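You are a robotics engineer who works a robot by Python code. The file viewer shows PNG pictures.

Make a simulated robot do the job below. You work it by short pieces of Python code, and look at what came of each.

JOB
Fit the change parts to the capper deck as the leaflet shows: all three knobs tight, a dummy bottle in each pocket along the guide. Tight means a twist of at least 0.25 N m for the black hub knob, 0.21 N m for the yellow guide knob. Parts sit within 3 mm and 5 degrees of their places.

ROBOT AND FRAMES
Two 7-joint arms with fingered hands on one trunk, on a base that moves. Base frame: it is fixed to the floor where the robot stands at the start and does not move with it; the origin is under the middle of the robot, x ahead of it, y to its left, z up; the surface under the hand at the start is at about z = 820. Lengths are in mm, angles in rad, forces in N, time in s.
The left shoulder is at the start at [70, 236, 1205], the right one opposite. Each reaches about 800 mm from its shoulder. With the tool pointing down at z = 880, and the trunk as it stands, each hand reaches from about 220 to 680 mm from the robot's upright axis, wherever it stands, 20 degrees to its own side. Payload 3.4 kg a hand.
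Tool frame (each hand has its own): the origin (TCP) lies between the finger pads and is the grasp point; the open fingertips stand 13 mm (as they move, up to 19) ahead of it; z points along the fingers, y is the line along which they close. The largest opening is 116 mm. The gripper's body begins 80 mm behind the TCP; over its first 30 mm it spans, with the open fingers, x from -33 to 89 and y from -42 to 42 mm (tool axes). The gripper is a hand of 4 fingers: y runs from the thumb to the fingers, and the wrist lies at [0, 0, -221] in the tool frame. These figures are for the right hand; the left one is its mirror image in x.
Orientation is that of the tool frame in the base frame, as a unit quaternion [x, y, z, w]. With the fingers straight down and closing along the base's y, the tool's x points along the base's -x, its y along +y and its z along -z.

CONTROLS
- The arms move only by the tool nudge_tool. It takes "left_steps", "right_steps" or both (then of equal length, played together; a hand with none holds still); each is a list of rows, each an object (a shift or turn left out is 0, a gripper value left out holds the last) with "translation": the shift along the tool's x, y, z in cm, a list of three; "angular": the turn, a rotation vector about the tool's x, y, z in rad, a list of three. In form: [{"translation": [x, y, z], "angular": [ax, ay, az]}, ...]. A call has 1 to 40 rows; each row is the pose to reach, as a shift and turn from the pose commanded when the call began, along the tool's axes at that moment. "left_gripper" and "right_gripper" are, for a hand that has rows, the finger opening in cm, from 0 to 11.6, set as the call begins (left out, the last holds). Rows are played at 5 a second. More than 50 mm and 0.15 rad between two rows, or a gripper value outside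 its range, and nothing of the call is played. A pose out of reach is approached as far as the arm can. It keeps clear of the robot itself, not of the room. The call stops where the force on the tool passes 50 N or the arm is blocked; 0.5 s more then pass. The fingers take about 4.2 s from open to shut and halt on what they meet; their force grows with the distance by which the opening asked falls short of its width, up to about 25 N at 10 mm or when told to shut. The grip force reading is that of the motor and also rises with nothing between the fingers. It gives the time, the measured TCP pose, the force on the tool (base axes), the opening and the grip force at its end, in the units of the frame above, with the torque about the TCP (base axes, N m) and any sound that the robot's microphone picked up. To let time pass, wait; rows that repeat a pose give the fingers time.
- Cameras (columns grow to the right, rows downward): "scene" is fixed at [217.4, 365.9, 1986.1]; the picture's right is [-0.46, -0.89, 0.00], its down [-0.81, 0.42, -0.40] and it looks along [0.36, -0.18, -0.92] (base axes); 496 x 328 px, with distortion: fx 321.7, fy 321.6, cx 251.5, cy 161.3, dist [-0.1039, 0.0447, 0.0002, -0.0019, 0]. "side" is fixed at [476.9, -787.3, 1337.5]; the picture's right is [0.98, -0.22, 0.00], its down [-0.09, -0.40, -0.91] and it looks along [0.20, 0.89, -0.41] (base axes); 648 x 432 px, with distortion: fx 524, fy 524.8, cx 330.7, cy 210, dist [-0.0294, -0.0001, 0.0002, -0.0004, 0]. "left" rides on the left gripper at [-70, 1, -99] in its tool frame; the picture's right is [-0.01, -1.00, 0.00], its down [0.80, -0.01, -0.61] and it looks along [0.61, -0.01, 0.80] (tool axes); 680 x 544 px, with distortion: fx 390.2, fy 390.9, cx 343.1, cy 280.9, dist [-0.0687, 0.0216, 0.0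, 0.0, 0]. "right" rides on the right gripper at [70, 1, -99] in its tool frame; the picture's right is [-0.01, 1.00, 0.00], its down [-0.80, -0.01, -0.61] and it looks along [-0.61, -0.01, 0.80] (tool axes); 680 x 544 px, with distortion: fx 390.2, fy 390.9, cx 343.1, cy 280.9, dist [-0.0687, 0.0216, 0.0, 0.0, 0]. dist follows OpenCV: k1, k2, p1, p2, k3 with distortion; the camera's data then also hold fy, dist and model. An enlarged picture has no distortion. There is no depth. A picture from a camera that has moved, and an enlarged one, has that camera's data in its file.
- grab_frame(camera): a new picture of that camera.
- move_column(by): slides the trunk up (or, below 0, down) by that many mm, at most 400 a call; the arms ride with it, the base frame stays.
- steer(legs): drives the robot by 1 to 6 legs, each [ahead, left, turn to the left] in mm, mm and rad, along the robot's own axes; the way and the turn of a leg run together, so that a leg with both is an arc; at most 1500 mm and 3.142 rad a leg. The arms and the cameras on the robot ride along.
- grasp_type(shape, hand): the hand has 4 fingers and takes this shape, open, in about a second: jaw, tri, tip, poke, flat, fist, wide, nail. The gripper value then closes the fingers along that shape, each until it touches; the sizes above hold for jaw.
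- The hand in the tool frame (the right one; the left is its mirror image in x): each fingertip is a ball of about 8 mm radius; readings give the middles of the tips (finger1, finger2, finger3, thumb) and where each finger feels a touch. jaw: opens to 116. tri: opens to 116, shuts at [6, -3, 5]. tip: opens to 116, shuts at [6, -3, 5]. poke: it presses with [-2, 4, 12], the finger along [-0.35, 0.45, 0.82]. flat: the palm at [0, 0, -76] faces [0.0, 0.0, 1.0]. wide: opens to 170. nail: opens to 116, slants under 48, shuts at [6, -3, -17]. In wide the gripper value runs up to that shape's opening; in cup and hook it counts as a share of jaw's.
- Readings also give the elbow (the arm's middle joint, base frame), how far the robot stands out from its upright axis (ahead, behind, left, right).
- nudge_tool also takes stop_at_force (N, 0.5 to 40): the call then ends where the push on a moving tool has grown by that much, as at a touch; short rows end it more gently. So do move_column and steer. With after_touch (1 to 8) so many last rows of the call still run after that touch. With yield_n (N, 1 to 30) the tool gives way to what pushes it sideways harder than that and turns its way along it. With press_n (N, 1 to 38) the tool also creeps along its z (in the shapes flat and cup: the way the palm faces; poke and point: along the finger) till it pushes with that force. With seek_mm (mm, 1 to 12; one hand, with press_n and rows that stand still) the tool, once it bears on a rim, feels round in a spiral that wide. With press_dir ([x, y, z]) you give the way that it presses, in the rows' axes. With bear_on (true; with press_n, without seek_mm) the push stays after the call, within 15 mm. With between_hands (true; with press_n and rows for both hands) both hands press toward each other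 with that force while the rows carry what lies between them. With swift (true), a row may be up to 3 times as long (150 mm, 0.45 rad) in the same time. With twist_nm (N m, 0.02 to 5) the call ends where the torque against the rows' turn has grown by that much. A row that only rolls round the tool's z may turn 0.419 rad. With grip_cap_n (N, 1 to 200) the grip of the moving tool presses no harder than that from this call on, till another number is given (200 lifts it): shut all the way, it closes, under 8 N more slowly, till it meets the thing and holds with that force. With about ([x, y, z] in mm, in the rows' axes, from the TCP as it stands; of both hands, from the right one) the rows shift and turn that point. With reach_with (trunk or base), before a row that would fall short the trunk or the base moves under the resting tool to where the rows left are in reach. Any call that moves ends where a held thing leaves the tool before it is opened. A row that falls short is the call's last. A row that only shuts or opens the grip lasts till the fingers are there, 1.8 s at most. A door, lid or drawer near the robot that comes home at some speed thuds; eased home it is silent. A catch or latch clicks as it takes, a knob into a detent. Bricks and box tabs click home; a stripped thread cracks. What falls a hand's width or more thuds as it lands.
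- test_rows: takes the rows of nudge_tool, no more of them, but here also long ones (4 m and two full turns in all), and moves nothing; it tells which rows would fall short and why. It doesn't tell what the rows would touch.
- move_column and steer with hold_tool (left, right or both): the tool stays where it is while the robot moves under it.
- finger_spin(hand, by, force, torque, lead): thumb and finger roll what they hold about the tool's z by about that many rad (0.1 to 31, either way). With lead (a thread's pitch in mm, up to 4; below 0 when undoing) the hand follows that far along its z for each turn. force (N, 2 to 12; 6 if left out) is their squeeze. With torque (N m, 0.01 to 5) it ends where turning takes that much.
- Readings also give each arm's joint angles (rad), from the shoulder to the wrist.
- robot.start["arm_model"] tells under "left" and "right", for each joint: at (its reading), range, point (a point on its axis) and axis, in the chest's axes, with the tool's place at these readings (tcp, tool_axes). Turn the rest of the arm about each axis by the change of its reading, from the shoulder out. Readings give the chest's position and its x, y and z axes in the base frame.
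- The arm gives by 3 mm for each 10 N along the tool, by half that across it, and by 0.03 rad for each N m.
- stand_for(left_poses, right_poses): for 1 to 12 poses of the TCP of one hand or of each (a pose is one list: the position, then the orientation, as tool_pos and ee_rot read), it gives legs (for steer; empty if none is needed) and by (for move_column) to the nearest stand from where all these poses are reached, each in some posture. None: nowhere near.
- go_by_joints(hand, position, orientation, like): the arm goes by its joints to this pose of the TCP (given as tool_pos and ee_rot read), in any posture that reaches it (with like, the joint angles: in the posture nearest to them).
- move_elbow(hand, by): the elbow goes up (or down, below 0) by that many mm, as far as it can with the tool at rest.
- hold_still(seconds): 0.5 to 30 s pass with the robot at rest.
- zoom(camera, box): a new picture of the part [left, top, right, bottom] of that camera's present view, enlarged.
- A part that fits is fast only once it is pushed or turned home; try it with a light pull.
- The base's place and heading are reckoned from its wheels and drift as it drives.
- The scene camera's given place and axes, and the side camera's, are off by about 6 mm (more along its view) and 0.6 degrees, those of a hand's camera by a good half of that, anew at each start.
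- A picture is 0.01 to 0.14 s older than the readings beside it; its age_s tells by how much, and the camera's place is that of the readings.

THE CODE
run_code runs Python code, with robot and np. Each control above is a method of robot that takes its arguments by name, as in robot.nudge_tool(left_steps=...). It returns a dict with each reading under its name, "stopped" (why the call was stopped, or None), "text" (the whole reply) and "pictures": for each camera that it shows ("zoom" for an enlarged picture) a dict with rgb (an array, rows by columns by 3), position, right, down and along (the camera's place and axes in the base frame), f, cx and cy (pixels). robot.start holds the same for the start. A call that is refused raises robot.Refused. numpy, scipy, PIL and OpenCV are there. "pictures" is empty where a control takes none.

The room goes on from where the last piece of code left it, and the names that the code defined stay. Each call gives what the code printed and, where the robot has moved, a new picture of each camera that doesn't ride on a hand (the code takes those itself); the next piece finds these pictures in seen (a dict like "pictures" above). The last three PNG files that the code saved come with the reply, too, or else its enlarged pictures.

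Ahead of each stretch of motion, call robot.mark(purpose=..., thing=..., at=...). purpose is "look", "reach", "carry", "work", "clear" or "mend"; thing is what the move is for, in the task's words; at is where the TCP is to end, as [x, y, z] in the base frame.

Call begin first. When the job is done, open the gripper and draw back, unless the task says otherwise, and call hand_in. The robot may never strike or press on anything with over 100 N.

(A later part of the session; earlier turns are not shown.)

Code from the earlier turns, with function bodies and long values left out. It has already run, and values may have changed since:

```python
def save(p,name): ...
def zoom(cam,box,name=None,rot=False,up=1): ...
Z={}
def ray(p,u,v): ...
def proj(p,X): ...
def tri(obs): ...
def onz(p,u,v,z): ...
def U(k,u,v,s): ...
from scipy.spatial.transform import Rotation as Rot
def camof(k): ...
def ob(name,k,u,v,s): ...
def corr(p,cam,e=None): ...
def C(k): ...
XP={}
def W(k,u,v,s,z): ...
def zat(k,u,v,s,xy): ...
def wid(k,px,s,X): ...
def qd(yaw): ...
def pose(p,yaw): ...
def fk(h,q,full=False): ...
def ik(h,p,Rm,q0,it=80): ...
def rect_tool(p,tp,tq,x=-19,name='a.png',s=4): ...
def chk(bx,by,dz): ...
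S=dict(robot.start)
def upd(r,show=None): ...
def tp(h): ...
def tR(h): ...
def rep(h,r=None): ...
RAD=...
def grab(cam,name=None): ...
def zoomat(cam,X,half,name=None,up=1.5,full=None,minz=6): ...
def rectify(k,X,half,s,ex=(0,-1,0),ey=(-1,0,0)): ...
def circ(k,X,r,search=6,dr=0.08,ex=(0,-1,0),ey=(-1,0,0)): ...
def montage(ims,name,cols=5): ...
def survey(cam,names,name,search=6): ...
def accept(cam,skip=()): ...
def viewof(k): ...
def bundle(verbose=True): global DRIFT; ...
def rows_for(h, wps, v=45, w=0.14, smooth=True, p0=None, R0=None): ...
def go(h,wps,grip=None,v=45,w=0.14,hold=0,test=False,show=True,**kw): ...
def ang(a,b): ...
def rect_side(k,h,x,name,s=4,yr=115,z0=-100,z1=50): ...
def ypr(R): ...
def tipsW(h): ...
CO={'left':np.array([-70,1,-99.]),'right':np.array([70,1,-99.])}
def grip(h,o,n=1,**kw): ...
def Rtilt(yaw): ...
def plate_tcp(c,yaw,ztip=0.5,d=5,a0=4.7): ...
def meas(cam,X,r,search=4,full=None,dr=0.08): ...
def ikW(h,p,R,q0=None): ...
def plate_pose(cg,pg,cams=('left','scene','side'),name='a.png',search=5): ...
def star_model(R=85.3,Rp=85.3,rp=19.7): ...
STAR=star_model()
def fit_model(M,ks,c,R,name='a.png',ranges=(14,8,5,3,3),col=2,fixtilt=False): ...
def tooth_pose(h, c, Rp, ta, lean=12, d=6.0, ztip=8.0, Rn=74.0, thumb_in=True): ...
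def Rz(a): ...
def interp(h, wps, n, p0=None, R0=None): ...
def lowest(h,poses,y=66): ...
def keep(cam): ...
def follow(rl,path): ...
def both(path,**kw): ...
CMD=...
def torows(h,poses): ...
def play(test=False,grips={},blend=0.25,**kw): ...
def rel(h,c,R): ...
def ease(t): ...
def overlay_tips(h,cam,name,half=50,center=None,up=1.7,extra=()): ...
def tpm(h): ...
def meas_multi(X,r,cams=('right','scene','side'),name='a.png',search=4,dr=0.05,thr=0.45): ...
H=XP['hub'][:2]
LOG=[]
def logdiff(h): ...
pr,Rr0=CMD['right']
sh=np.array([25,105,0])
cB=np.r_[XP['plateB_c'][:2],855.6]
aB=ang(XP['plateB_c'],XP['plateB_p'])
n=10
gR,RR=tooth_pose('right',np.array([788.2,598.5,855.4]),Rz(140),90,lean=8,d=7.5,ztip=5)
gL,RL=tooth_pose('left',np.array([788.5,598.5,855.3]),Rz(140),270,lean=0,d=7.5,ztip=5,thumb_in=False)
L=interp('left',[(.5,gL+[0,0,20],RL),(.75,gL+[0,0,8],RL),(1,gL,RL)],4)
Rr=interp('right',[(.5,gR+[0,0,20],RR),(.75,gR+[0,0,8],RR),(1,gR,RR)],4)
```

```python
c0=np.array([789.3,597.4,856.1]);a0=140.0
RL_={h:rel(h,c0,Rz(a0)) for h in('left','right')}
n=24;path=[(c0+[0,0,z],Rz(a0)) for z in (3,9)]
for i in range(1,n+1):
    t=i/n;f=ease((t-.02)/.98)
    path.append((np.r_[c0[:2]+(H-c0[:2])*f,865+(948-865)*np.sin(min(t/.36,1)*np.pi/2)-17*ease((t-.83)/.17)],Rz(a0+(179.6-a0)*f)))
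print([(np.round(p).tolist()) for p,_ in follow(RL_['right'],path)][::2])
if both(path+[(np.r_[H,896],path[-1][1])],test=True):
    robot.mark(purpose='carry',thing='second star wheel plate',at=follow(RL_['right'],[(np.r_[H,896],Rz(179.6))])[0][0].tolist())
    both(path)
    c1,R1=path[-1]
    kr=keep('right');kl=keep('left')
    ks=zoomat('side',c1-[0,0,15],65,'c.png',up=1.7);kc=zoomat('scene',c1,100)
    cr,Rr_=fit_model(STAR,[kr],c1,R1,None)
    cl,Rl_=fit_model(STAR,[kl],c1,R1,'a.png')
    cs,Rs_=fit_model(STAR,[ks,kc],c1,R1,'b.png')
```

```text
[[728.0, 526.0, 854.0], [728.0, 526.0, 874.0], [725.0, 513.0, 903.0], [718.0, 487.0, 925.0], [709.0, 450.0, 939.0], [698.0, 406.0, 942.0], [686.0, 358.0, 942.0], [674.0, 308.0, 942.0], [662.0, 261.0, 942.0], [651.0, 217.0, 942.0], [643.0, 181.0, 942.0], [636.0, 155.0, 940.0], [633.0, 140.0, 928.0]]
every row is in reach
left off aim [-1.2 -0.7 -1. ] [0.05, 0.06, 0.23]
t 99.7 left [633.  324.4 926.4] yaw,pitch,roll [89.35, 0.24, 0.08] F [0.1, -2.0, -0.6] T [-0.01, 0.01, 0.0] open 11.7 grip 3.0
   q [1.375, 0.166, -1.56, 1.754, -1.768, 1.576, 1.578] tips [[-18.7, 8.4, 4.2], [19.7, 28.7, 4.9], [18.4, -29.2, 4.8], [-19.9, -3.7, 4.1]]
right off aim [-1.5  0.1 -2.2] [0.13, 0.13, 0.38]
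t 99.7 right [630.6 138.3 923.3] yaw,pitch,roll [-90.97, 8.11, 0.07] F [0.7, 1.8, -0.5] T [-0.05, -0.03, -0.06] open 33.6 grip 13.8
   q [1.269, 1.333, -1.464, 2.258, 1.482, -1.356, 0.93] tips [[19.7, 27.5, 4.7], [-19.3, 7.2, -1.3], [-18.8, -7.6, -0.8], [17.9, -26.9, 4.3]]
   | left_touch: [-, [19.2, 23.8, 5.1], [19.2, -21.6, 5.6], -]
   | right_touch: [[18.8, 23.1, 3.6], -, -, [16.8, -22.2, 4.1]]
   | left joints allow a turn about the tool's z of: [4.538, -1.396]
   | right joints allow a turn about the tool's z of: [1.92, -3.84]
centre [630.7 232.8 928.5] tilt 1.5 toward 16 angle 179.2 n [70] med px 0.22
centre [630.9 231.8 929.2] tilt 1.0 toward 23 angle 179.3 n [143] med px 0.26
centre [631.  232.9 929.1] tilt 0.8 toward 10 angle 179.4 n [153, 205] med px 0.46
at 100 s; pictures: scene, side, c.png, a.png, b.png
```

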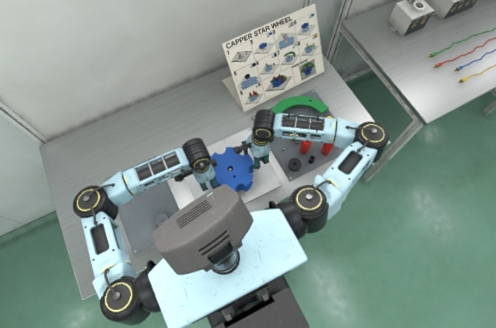

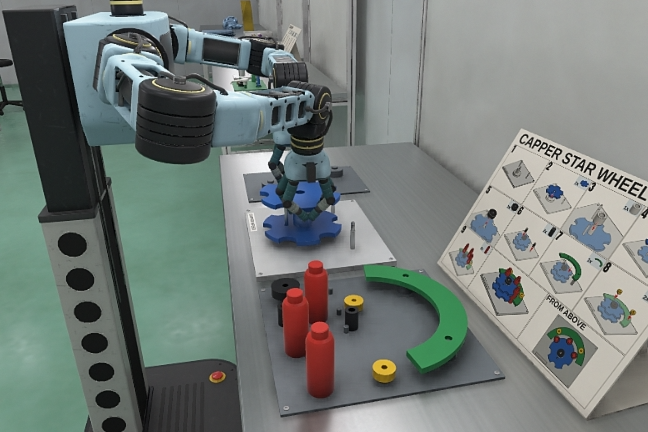

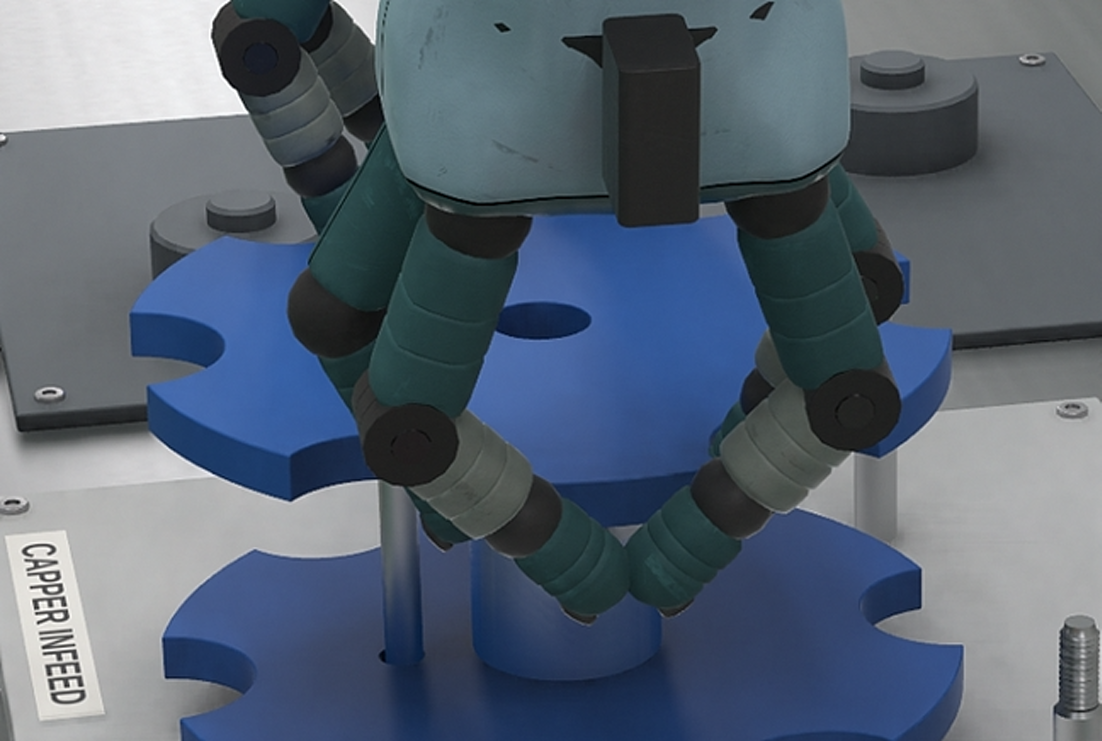

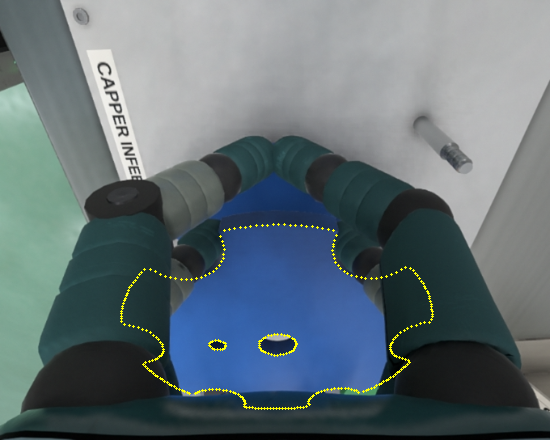

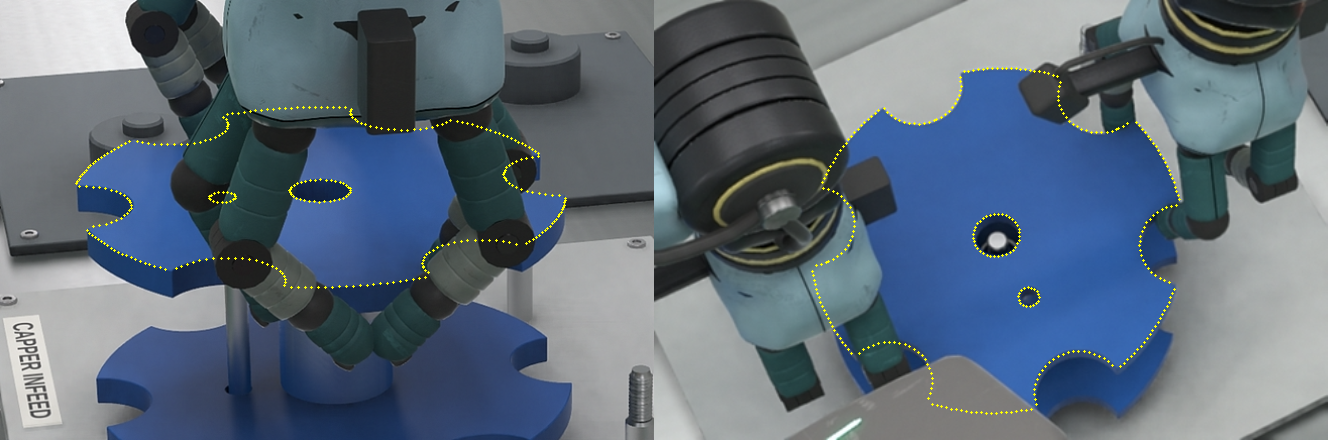

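```python
RL_={h:rel(h,cs,Rs_) for h in('left','right')}
R1=Rz(179.6)
r=both([(np.r_[H,z],R1) for z in (926,920,915)])
ks=zoomat('side',np.r_[H,900],65);kc=zoomat('scene',np.r_[H,915],100)
cs,Rs_=fit_model(STAR,[ks,kc],np.r_[H,915],R1,'b.png')
if np.linalg.norm(cs[:2]-H)<3:
    RL_={h:rel(h,cs,Rs_) for h in('left','right')}
    r=both([(np.r_[H,z],R1) for z in (914,910,906,902,898,895.3)],stop_at_force=5)
    ks=zoomat('side',np.r_[H,885],65,'c.png',up=1.7);kc=zoomat('scene',np.r_[H,895],110)
    cs,Rs_=fit_model(STAR,[ks,kc],np.r_[H,tp('left')[2]+2.7],R1,'b.png')
    kl=keep('left');save(Z[kl],'a.png')
```

```text
left off aim [-1.  0. -0.] [-0.0, -0.22, -0.08]
t 103.4 left [635.6 324.  913.3] yaw,pitch,roll [89.84, -0.16, 0.81] F [-0.6, -0.5, -1.8] T [0.01, 0.01, -0.02] open 11.7 grip 2.9
   q [1.36, 0.161, -1.588, 1.738, -1.801, 1.555, 1.583] tips [[-18.7, 8.4, 4.2], [19.7, 28.7, 4.9], [18.4, -29.2, 4.8], [-19.9, -3.7, 4.1]]
right off aim [-1.5  1.   1.1] [-0.11, 0.12, 0.07]
t 103.4 right [633.7 138.2 911.7] yaw,pitch,roll [-90.56, 8.28, -0.93] F [0.4, 1.7, -0.9] T [0.02, 0.05, -0.05] open 31.7 grip 14.3
   q [1.241, 1.325, -1.482, 2.248, 1.435, -1.316, 0.923] tips [[19.7, 27.5, 4.7], [-19.3, 7.2, -1.3], [-18.8, -7.6, -0.8], [17.6, -26.2, 4.9]]
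   | left_touch: [-, [18.9, 23.7, 4.3], [19.1, -22.4, 5.2], -]
   | right_touch: [[18.7, 22.8, 5.0], -, -, [17.9, -22.4, 5.0]]
   | left joints allow a turn about the tool's z of: [4.538, -1.571]
   | right joints allow a turn about the tool's z of: [2.094, -3.84]
centre [633.7 233.2 914.9] tilt 1.0 toward 175 angle 179.3 n [154, 202] med px 0.48
left off aim [-1.   0.4 -0.3] [0.24, 0.16, 0.19]
t 105.5 left [635.3 323.1 893.5] yaw,pitch,roll [89.84, 0.08, 0.08] F [-0.7, -1.8, 1.8] T [-0.02, -0.02, 0.0] open 11.7 grip 3.1
   q [1.328, 0.152, -1.613, 1.702, -1.82, 1.524, 1.56] tips [[-18.7, 8.4, 4.2], [19.7, 28.7, 4.9], [18.4, -29.2, 4.8], [-19.9, -3.7, 4.1]]
right off aim [-0.8  1.1  0.9] [0.05, 0.17, 0.25]
t 105.5 right [634.7 137.3 892. ] yaw,pitch,roll [-90.47, 8.44, 0.2] F [-0.5, 1.8, 1.6] T [-0.01, 0.05, -0.02] open 31.7 grip 14.2
   q [1.204, 1.304, -1.501, 2.203, 1.415, -1.285, 0.899] tips [[18.9, 27.8, 3.1], [-19.3, 7.2, -1.3], [-18.8, -7.6, -0.8], [17.6, -26.2, 4.9]]
   | left_touch: [-, [19.0, 23.0, 5.5], [18.9, -22.7, 4.7], -]
   | right_touch: [[19.4, 22.9, 3.5], -, -, [17.3, -21.8, 5.3]]
   | left joints allow a turn about the tool's z of: [4.538, -1.745]
   | right joints allow a turn about the tool's z of: [2.094, -3.84]
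centre [634.4 232.  896.2] tilt 0.1 toward 143 angle 179.5 n [147, 207] med px 0.50
at 106 s; pictures: scene, side, c.png, b.png, a.png
```

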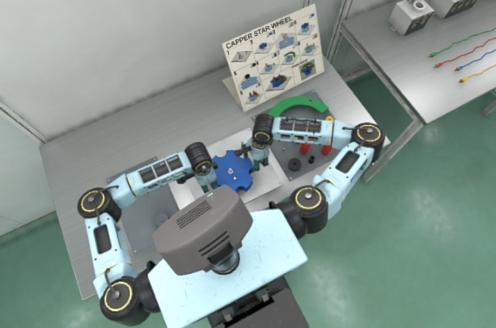

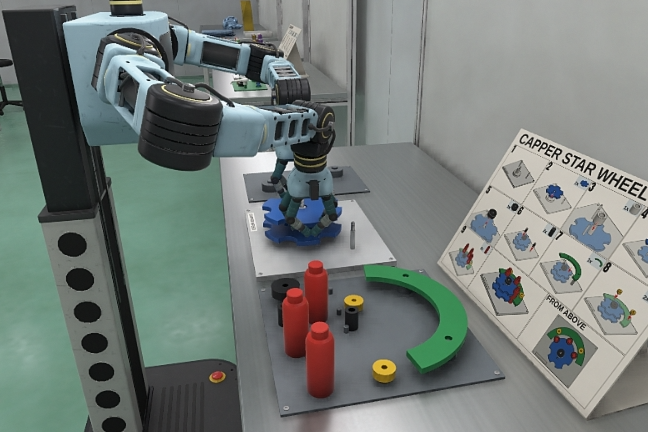

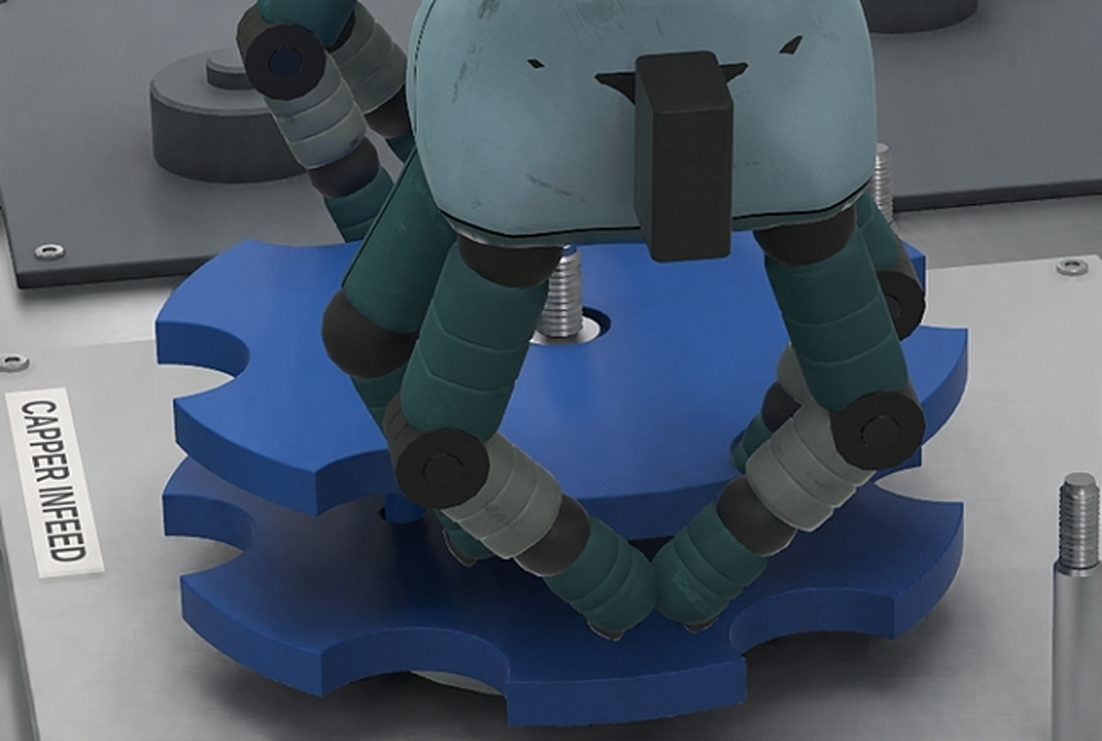

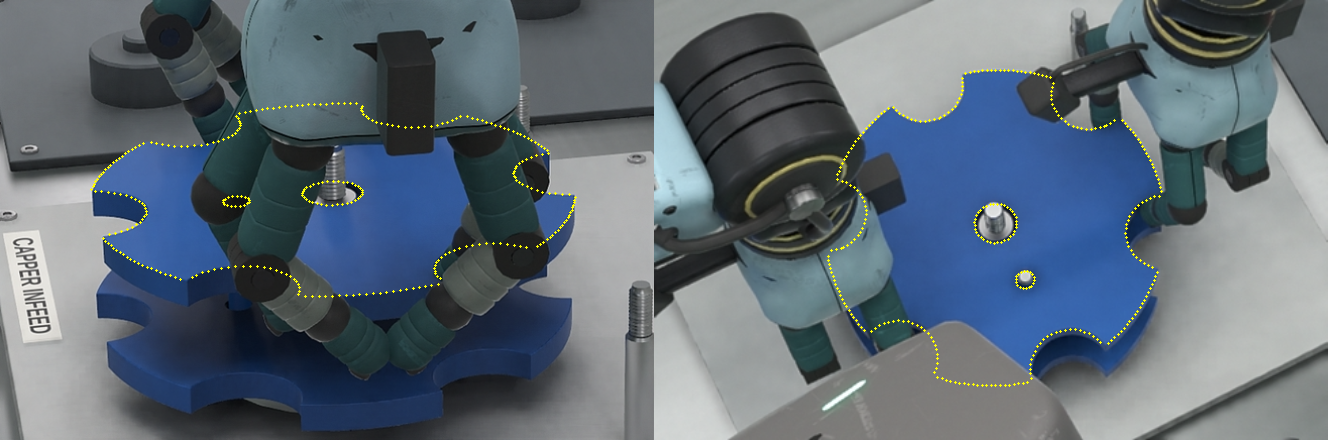

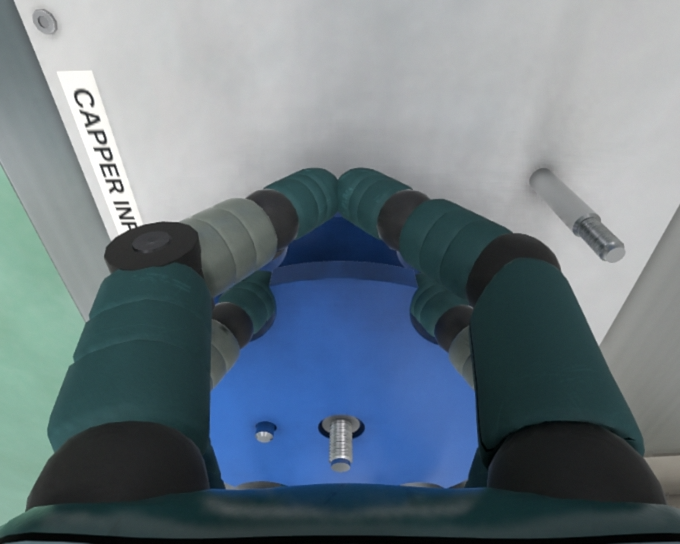

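```python
pr,Rr0=CMD['right'];pl,Rl=CMD['left'];kb=XP['hubknob'];print(kb)
robot.mark(purpose='clear',thing='second star wheel plate',at=(pr+[0,0,50]).tolist())
play(left=[(pl,Rl)],right=[(pr,Rr0)],grips={'right':58,'left':58})
n=10
Rr=interp('right',[(1/n,pr+[0,0,10],None),(2/n,pr+[0,-4,34],None),(3/n,pr+[-6,-22,52],None),(9/n,[kb[0],kb[1]+10,950],-55),(1,[kb[0],kb[1],946],-55)],n)
L=interp('left',[(1/n,pl+[0,0,10],None),(2/n,pl+[0,4,36],None),(1,[650,600,1010],70)],n)
if S['left_opening']>48 and play(test=True,left=L,right=Rr):
    robot.mark(purpose='reach',thing='black hub knob',at=[kb[0],kb[1],850])
    play(left=L,right=Rr)
    upd(robot.grasp_type(shape='tip',hand='right'),'right')
    grab('right','b.png'); zoomat('side',tp('right'),70,'c.png')
    survey('right',['hubknob','slv1','slv2','yel1','bot1','bot2','tr_nl'],'a.png',5)
```

```text
[564.7  -3.  853.8]
left off aim [-0.4  0.4 -0.5] [0.1, 0.04, 0.14]
t 107.8 left [635.6 323.2 893.2] yaw,pitch,roll [89.84, 0.0, 0.0] F [0.8, 0.6, -0.3] T [0.0, 0.02, 0.0] open 58.6 grip 0.0
   q [1.328, 0.154, -1.613, 1.702, -1.82, 1.524, 1.56] tips [[-19.6, 38.4, 5.3], [18.8, 37.0, 5.2], [19.5, -36.6, 4.9], [-19.1, -37.1, 3.7]]
right off aim [-0.9  0.4 -1.2] [0.06, 0.12, -0.06]
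t 107.8 right [634.4 136.9 890.1] yaw,pitch,roll [-90.23, 8.43, 0.18] F [-0.2, 0.0, 0.3] T [0.0, 0.02, 0.01] open 58.7 grip 0.2
   q [1.203, 1.304, -1.503, 2.203, 1.414, -1.285, 0.897] tips [[18.5, 38.1, 4.9], [-18.8, 37.0, 4.8], [-18.9, -36.3, 4.8], [18.7, -38.1, 3.9]]
   | left_mean force: [-0.17, -0.15, 0.45]
   | right_mean force: [-0.01, 0.58, 0.64]
   | left joints allow a turn about the tool's z of: [4.538, -1.745]
   | right joints allow a turn about the tool's z of: [2.094, -3.84]
every row is in reach
left off aim [0.2 0.7 2.4] [0.06, 0.32, 0.2]
t 110.4 left [ 650.2  600.7 1012.4] yaw,pitch,roll [69.8, 0.32, 0.06] F [-0.1, -0.4, 0.2] T [-0.02, -0.01, 0.01] open 58.6 grip 0.2
   q [1.47, 1.143, -1.358, 2.206, -1.531, 1.688, 0.714] tips [[-19.6, 38.4, 5.3], [18.8, 37.0, 5.2], [19.5, -36.6, 4.9], [-19.1, -37.1, 3.7]]
right off aim [-0.4 -0.9  1.1] [0.05, 0.1, 0.18]
t 110.4 right [564.3  -3.9 947.1] yaw,pitch,roll [-55.18, 0.1, 0.05] F [0.0, 0.1, -0.4] T [0.0, -0.01, -0.01] open 58.6 grip 0.3
   q [1.325, 1.855, -1.492, 2.372, 1.504, -1.41, -0.089] tips [[18.5, 38.1, 4.9], [-18.8, 37.0, 4.8], [-19.6, -36.6, 5.6], [18.7, -38.1, 3.9]]
   | left joints allow a turn about the tool's z of: [3.665, -2.269]
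   | right joints allow a turn about the tool's z of: [2.967, -2.793]
t 111.3 right [564.4  -3.9 947.1] yaw,pitch,roll [-55.18, 0.1, 0.05] F [0.8, 0.6, -0.2] T [-0.03, -0.03, 0.01] open 115.3 grip 0.0
   q [1.323, 1.854, -1.491, 2.372, 1.503, -1.412, -0.087] tips [[19.0, 64.7, 5.1], [-18.9, 64.9, 5.3], [-18.7, -65.2, 4.8], [18.3, -66.1, 4.9]]
right hubknob [ 1.7 -2.8  0. ] 24.96 0.95
right slv1 [ 1.9 -2.6  0. ] 11.01 1.05
right slv2 [ 2.8 -1.9  0. ] 10.6 0.54
right yel1 [ 2.2 -2.3  0. ] 16.02 1.42
right bot1 [ 3.  -3.7  0. ] 10.9 0.8
right bot2 [ 2.5 -4.5  0. ] 10.9 1.06
right tr_nl [ 1.6 -2.7  0. ] 3.82 0.92
at 111 s; pictures: scene, side, b.png, c.png, a.png
```

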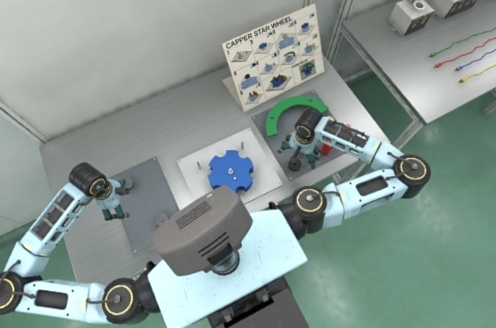

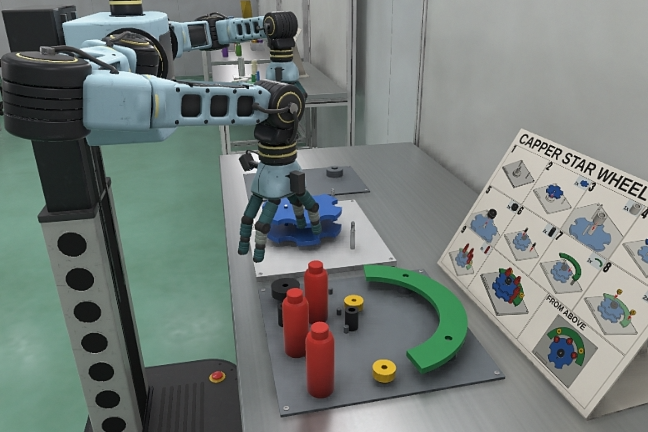

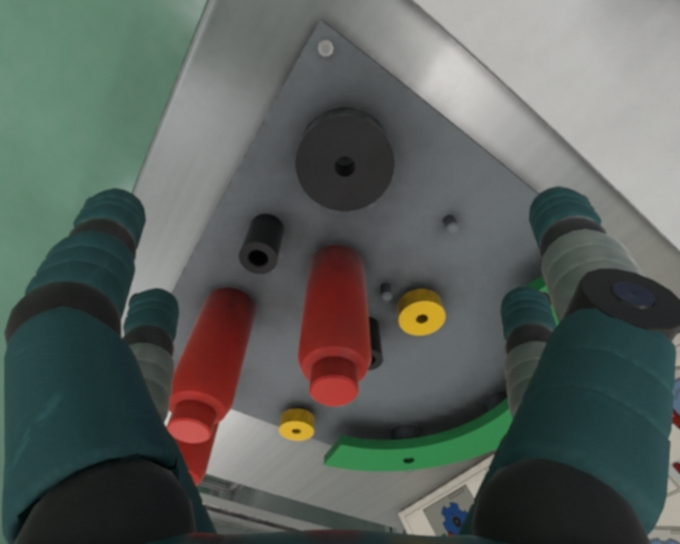

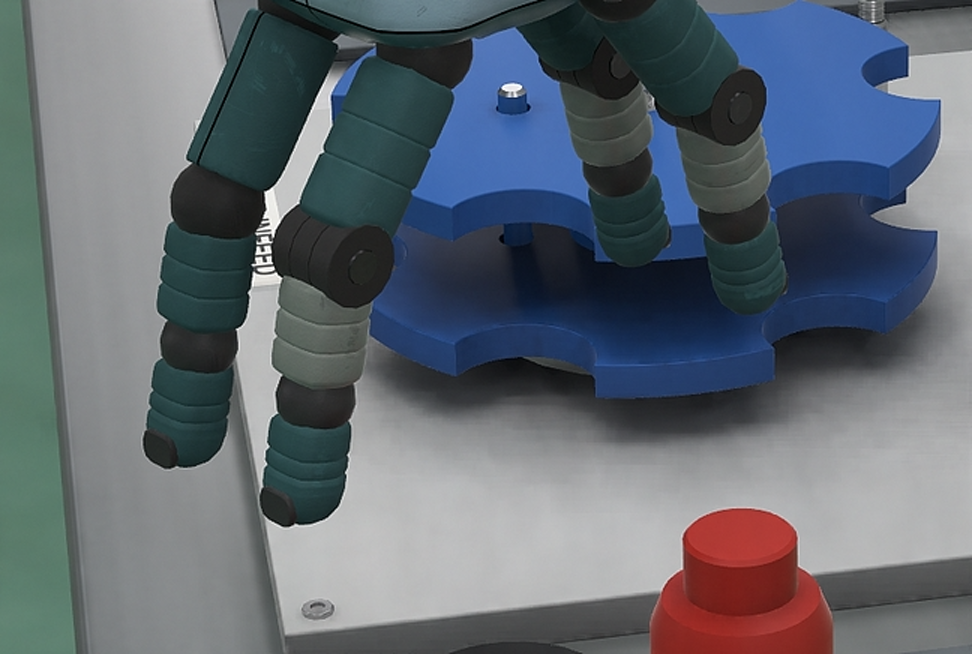

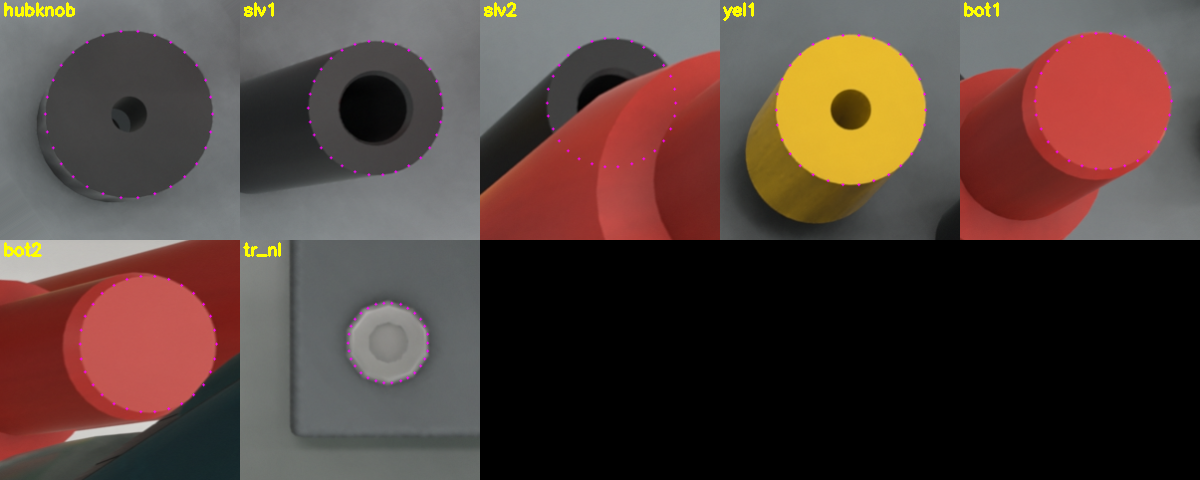

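```python
accept('right',skip=['slv2']); RAD['bot1']=RAD['bot2']=RAD['bot3']=10.7
survey('scene',['hub','pin','studR','yel1','yel2','slv1','slv2','bot1','bot2','bot3','gh1','gh2'],'a.png',2)
survey('side',['hub','pin','studR','yel1','yel2','slv2','bot1','bot2','bot3','gh1','gh2','hubknob'],'b.png',2)
```

```text
scene hub [0.2 0.1 0. ] 4.18 0.8
scene pin [-0.2 -0.1  0. ] 2.97 0.77
scene studR [-0.3  0.2  0. ] 2.85 0.35
scene yel1 [1.5 0.9 0. ] 14.81 0.22
scene yel2 [ 0.2 -0.3  0. ] 15.78 0.38
scene slv1 [0.2 1.1 0. ] 11.36 0.18
scene slv2 [-2.2 -1.9  0. ] 11.88 0.3
scene bot1 [-1.3 -2.   0. ] 9.84 0.32
scene bot2 [2.  1.2 0. ] 9.88 0.21
scene bot3 [-0.3  0.2  0. ] 11.56 0.39
scene gh1 [0. 0. 0.] 5.5 0.74
scene gh2 [-0.1  0.1  0. ] 5.45 0.71
side hub [ 1.9 -1.2  0. ] 3.69 0.06
side pin [-0.1 -0.1  0. ] 2.86 0.81
side studR [0.1 0.4 0. ] 3.01 0.54
side yel1 [ 0.  -0.9  0. ] 16.03 1.43
side yel2 [-0.  -0.4  0. ] 16.0 1.45
side slv2 [ 0.1 -0.3  0. ] 11.02 0.85
side bot1 [ 0.1 -0.4  0. ] 11.56 0.87
side bot2 [-0.3 -1.3  0. ] 11.56 0.73
side bot3 [0.2 0.6 0. ] 10.81 0.98
side gh1 [ 0.  -0.5  0. ] 5.6 0.94
side gh2 [-0.2 -0.5  0. ] 5.65 1.0
side hubknob [-0.3 -1.   0. ] 24.97 0.88
at 111 s; pictures: a.png, b.png
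```

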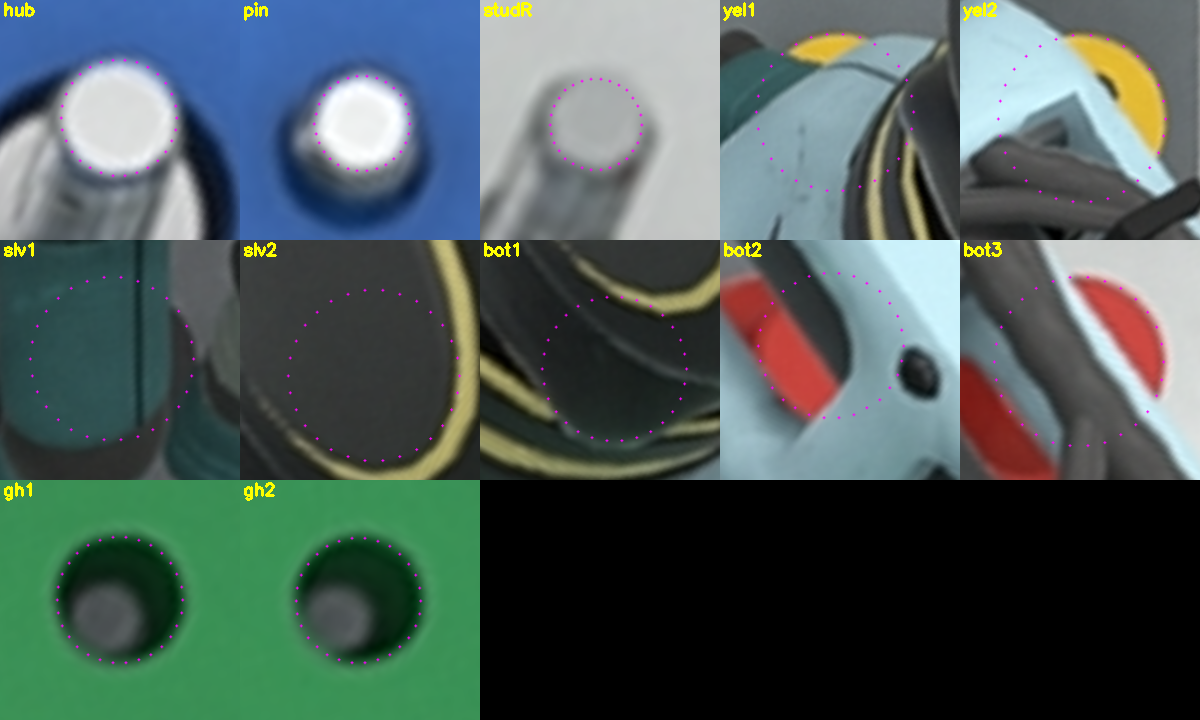

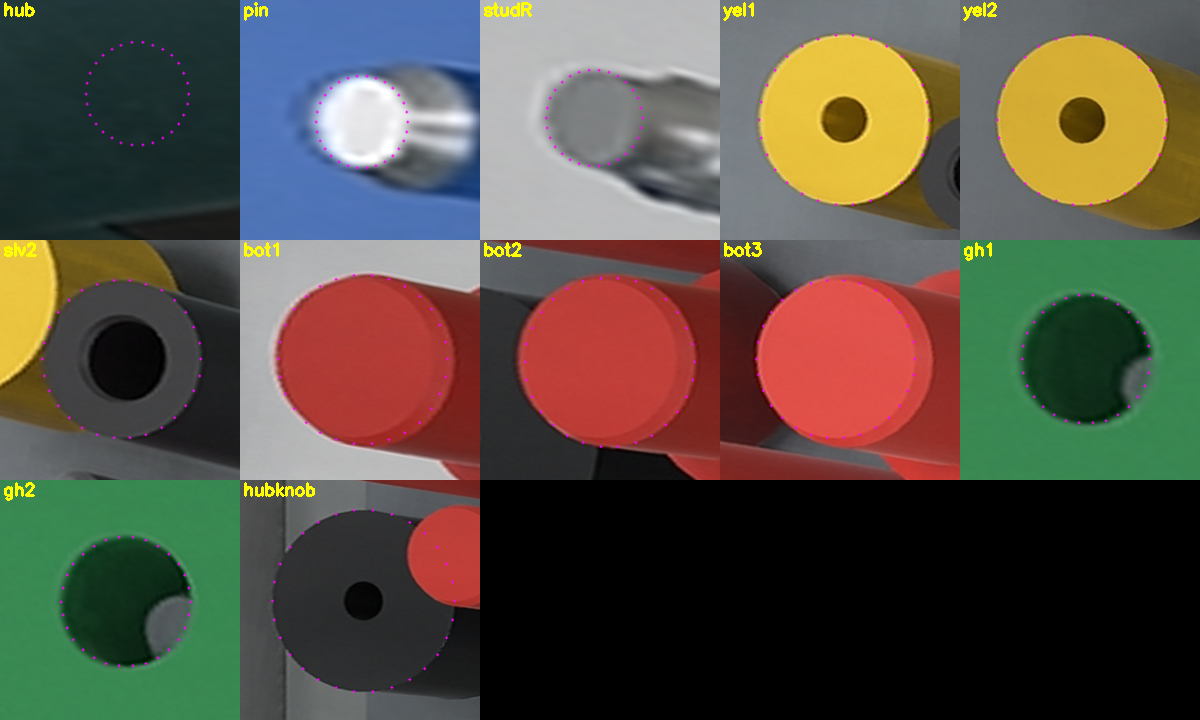

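```python
accept('scene',skip=['yel1','yel2','slv1','slv2','bot1','bot2','bot3']);accept('side',skip=['hub','bot1','bot2'])
bundle(['hub','hubknob','studL','studR','slv1','slv2','yel1','yel2','bot1'])
kb=XP['hubknob'];R=qd(np.radians(-55))
play(right=interp('right',[(1,[kb[0],kb[1],882],R)],5),grips={'right':58})
survey('right',['hubknob','slv1','yel1','bot1','tr_nl'],'a.png',5)
overlay_tips('right','side','b.png',45,center=tp('right')-[0,0,15]);overlay_tips('right','right','c.png');logdiff('right')
```

```text
scene [-0.9 -1.3  8.6 -6.   4.  -0.3] [1.8 2.2 1.7 1.8 1.4 0.9]
side [-1.  -1.7  5.2  3.5 -3.   2.1] [1.  1.2 1.4 0.7 0.9 0.9]
left [ 0.   2.5 -0.2 -4.6 -3.5 -0.5] [0.6 0.8 1.  1.7 1.4 1.5]
right [ 0.5 -2.5 -0.2 -0.1  3.2  0.4] [0.4 0.8 0.9 1.4 1.2 1.1]
studL [722.1 323.7 892.9] [0.3 0.4 1. ]
hubknob [565.1  -3.5 853.4] [0.4 0.3 1. ]
yel1 [671.8 -64.2 846.4] [0.4 0.4 1. ]
yel2 [ 671.2 -234.2  846.4] [0.5 0.4 1. ]
slv1 [553.6 -74.2 859.2] [0.4 0.4 1. ]
slv2 [ 656.9 -108.   859.2] [0.4 0.4 1. ]
bot1 [606.4 -73.3 929.2] [0.4 0.4 1. ]
studR [722.7 140.7 892.8] [0.3 0.3 1. ]
hub [634.  231.7 914.9] [0.3 0.4 1. ]
drift [-2.5 -0.1 -2.6] cost 38.9 218
right off aim [ 0.2 -0.5 -1. ] [0.05, 0.1, 0.18]
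t 112.9 right [565.3  -4.  881. ] yaw,pitch,roll [-55.18, 0.1, 0.05] F [-0.4, 0.8, 0.7] T [0.02, 0.0, 0.02] open 55.4 grip 0.1
   q [1.199, 1.777, -1.611, 2.307, 1.346, -1.222, -0.045] tips [[19.2, 35.3, 4.1], [-18.8, 34.8, 5.1], [-19.2, -34.7, 4.2], [18.3, -36.0, 3.3]]
   | right joints allow a turn about the tool's z of: [2.967, -2.967]
right hubknob [-1.2  0.6  0. ] 25.01 1.1
right slv1 [-1.4  0.1  0. ] 11.08 0.38
right yel1 [-0.6 -0.1  0. ] 16.11 1.42
right tr_nl [-1.2  1.   0. ] 3.85 0.97
side px/mm 6.02592946937171
right px/mm 5.761776447292421
right cam-tp -55 [-3.3  1.2  0.6]
at 113 s; pictures: scene, side, a.png, b.png, c.png
```

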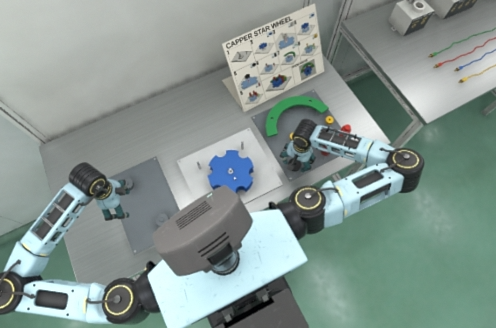

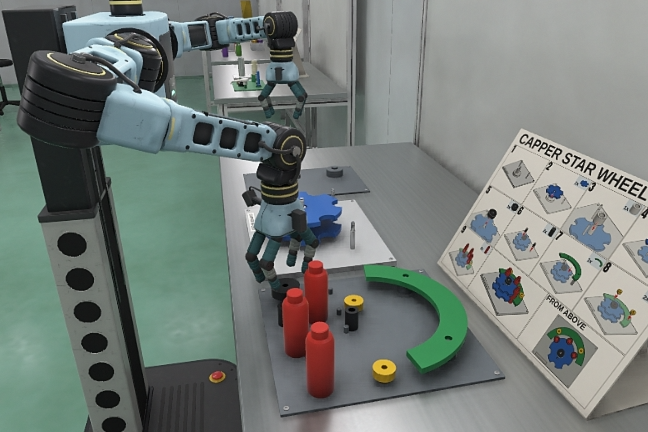

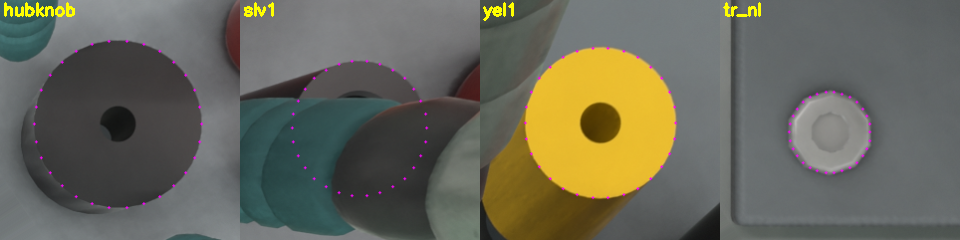

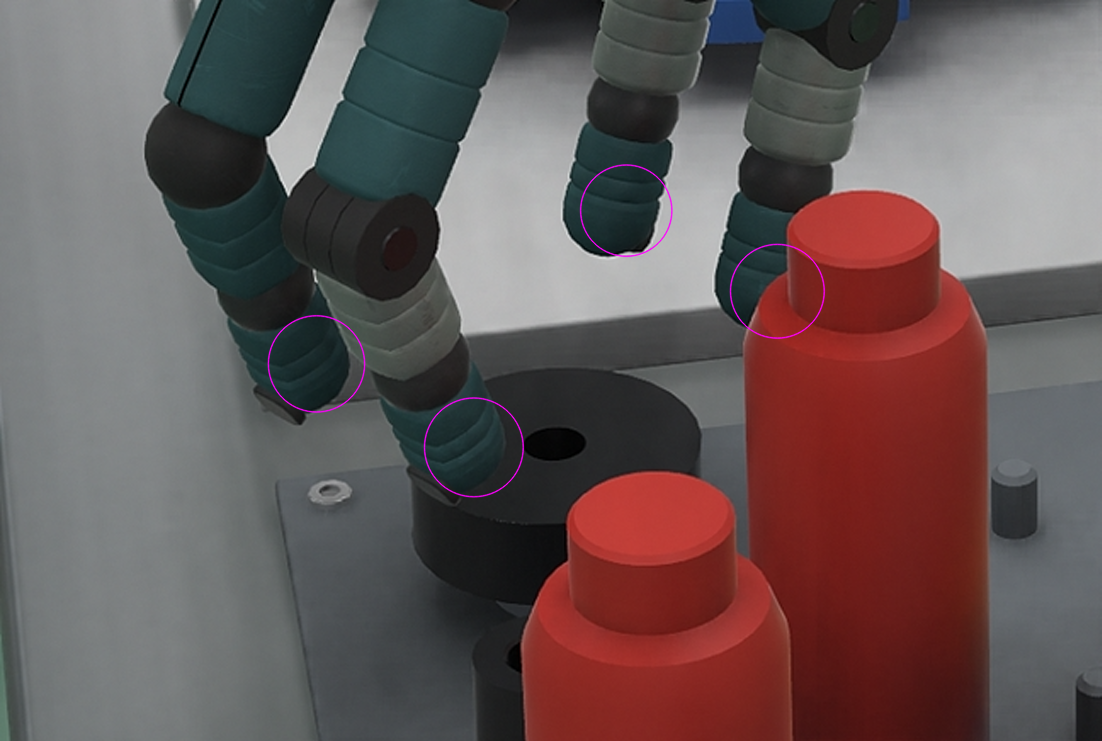

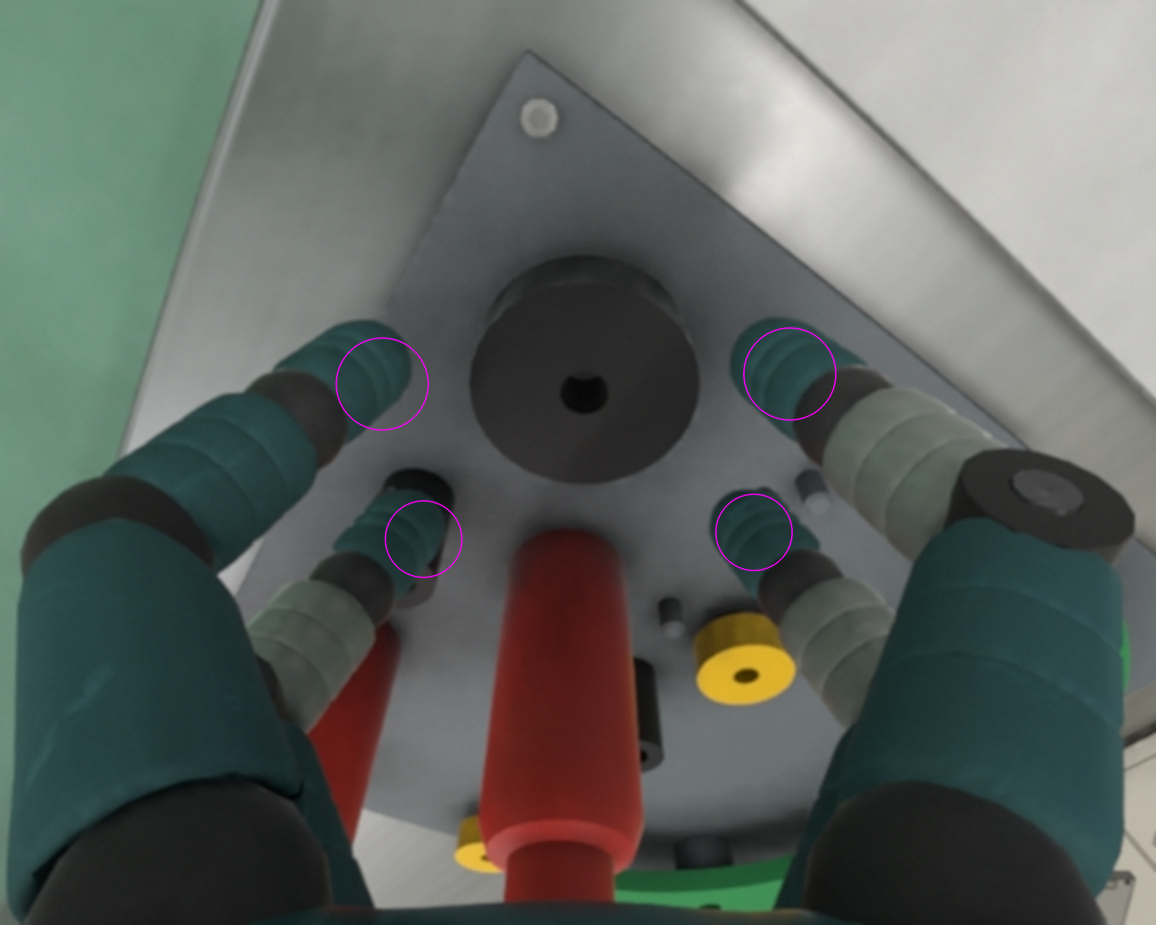

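```python
accept('right',skip=['slv1'])
BIAS=np.array([2.3,-0.5,0])
g=np.r_[kb[:2],850]+BIAS
play(right=[(g+[0,0,z],R) for z in (21,10,3,0)])
play(right=[tuple(CMD['right'])],grips={'right':25},grip_cap_n=12)
def inhand(X,h='right'):
    p=corr(grab(h),h); return tR(h).inv().apply(X-(grab(h)['position']-tR(h).apply(CO[h])))
m=meas_multi(kb,25.0); grab('right','b.png'); print(inhand(m['right'][0]), proj(corr(grab('right'),'right'),m['right'][0]));logdiff('right')
```

```text
right off aim [-0.2 -1.2 -1.1] [0.15, 0.05, 0.18]
t 114.3 right [567.2  -5.2 848.9] yaw,pitch,roll [-55.18, 0.05, 0.15] F [0.0, 0.4, -0.6] T [0.01, 0.04, 0.02] open 57.6 grip 0.1
   q [1.141, 1.716, -1.66, 2.246, 1.279, -1.136, -0.021] tips [[18.6, 37.6, 4.3], [-17.9, 36.6, 4.7], [-19.5, -36.8, 4.6], [18.8, -36.7, 4.3]]
   | right joints allow a turn about the tool's z of: [2.967, -2.967]
right off aim [-0.2 -1.  -0.9] [0.01, 0.09, 0.14]
t 115.3 right [567.2  -5.3 848.8] yaw,pitch,roll [-55.18, 0.1, 0.05] F [0.5, 0.1, -0.6] T [-0.01, -0.01, 0.02] open 33.6 grip 8.7
   q [1.141, 1.716, -1.662, 2.246, 1.278, -1.136, -0.021] tips [[18.6, 24.2, 4.5], [-19.6, 23.9, 3.5], [-19.5, -23.1, 4.1], [19.7, -23.7, 4.2]]
   | left_mean force: [-0.06, -0.06, -0.08]
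   | right_mean force: [-0.32, -0.01, 0.17]
   | right_touch: [[15.6, 19.0, 4.3], [-16.2, 19.7, 4.4], [-15.3, -17.8, 3.7], [16.1, -19.7, 4.9]]
   | right joints allow a turn about the tool's z of: [2.967, -2.967]
right [563.8  -4.6 853.4] 25.09 0.77
scene [564.3  -3.  853.4] 24.55 0.34
side [564.8  -3.7 853.4] 25.24 0.5
[ 0.6 -0.  -4.9] [338.9 281.9]
right cam-tp -55 [-3.   0.3 -0.3]
at 115 s; pictures: scene, side, a.png, b.png
```

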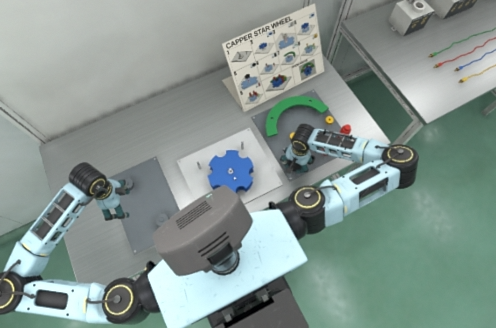

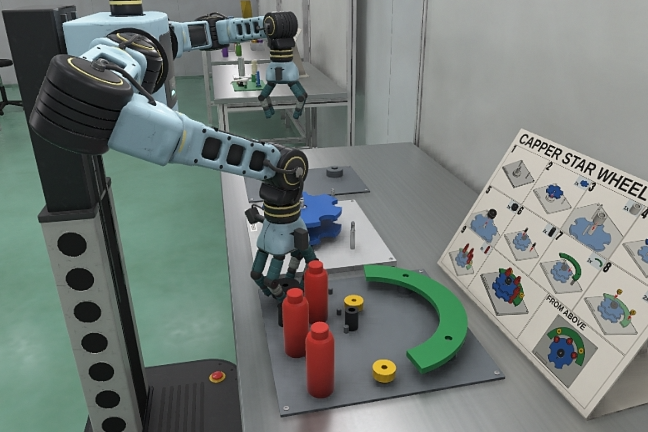

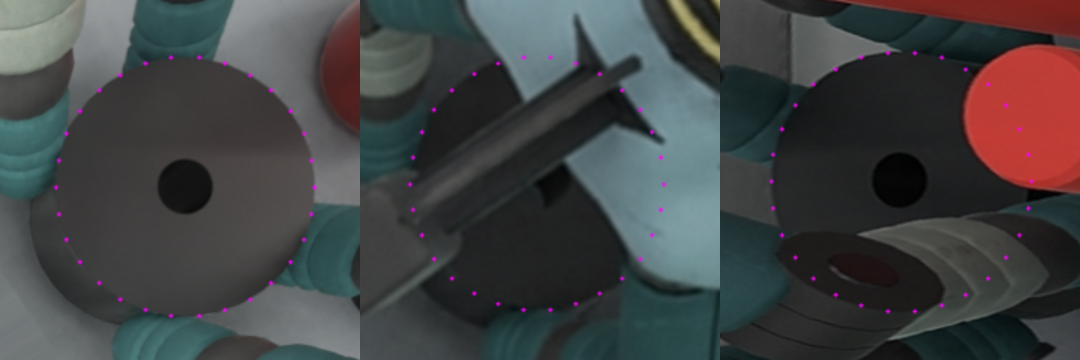

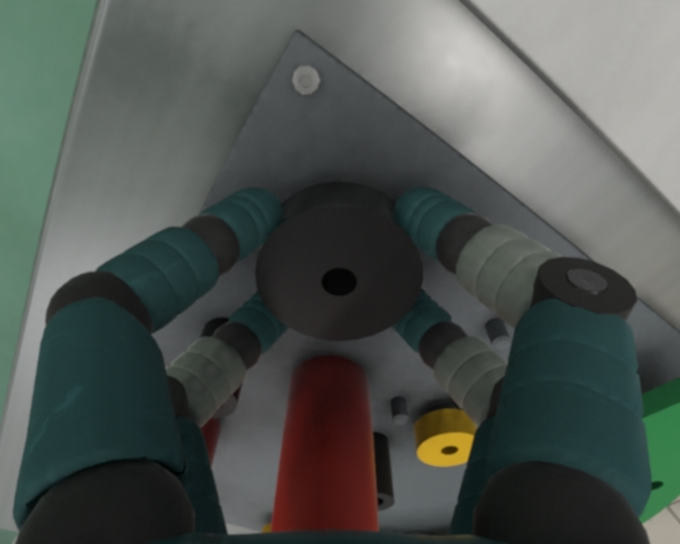

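```python
H=XP['hub'][:2]; p0,R=CMD['right']; top=np.r_[H,944]+BIAS
def carry(p0,y0,p1,y1,zt,n,t0=.1,tu=.45,td=.8,t1=.95):
    out=[]
    for i in range(1,n+1):
        t=i/n;f=ease((t-t0)/(t1-t0));u=np.sin(min(t/tu,1)*np.pi/2)**1.5
        z=p0[2]+(zt-p0[2])*u+(p1[2]-zt)*ease((t-td)/(1-td))
        out.append((np.r_[p0[:2]+(p1[:2]-p0[:2])*f,z],qd(np.radians(y0+(y1-y0)*max(i-1,0)/(n-1)))))
    return out
Rr=carry(p0,-55,top,90,954,19,t0=.12)
if play(test=True,right=Rr):
    robot.mark(purpose='carry',thing='black hub knob',at=(top-[0,0,6]).tolist())
    play(right=Rr)
    logdiff('right')
    m=meas_multi(np.r_[H,tp('right')[2]+4.7],25.0); grab('right','b.png'); print(inhand(m['right'][0]))
    kr=keep('right'); cr,Rr_=fit_model(STAR,[kr],np.r_[H,896],Rz(179.6),None)
    ks=zoomat('side',np.r_[H,925],30,'c.png',minz=9)
```

```text
every row is in reach
right off aim [-0.4 -0.1 -0.6] [0.32, 0.16, -0.0]
t 120.4 right [635.9 231.1 943.4] yaw,pitch,roll [90.0, 0.16, 0.32] F [-0.9, 0.5, -0.5] T [0.0, -0.04, 0.01] open 34.5 grip 8.6
   q [1.374, 0.897, -1.501, 2.211, 1.414, -1.578, -1.838] tips [[18.6, 24.2, 4.5], [-19.6, 23.9, 3.5], [-19.5, -23.1, 4.1], [19.7, -23.7, 4.2]]
   | right_touch: [[15.3, 19.3, 4.3], [-15.9, 19.3, 3.7], [-16.2, -19.0, 4.5], [16.4, -19.5, 4.2]]
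   | right joints allow a turn about the tool's z of: [4.887, -1.047]
right cam-tp 90 [-2.4  0.2 -0.4]
right [633.6 230.1 948.1] 24.91 1.01
scene [636.5 229.2 948.1] 26.25 0.25
side [634.6 232.  948.1] 24.85 0.72
[ 1.2 -0.1 -5.1]
centre [633.4 230.9 895.1] tilt 0.3 toward 108 angle 179.7 n [158] med px 0.46
at 120 s; pictures: scene, side, a.png, b.png, c.png
```

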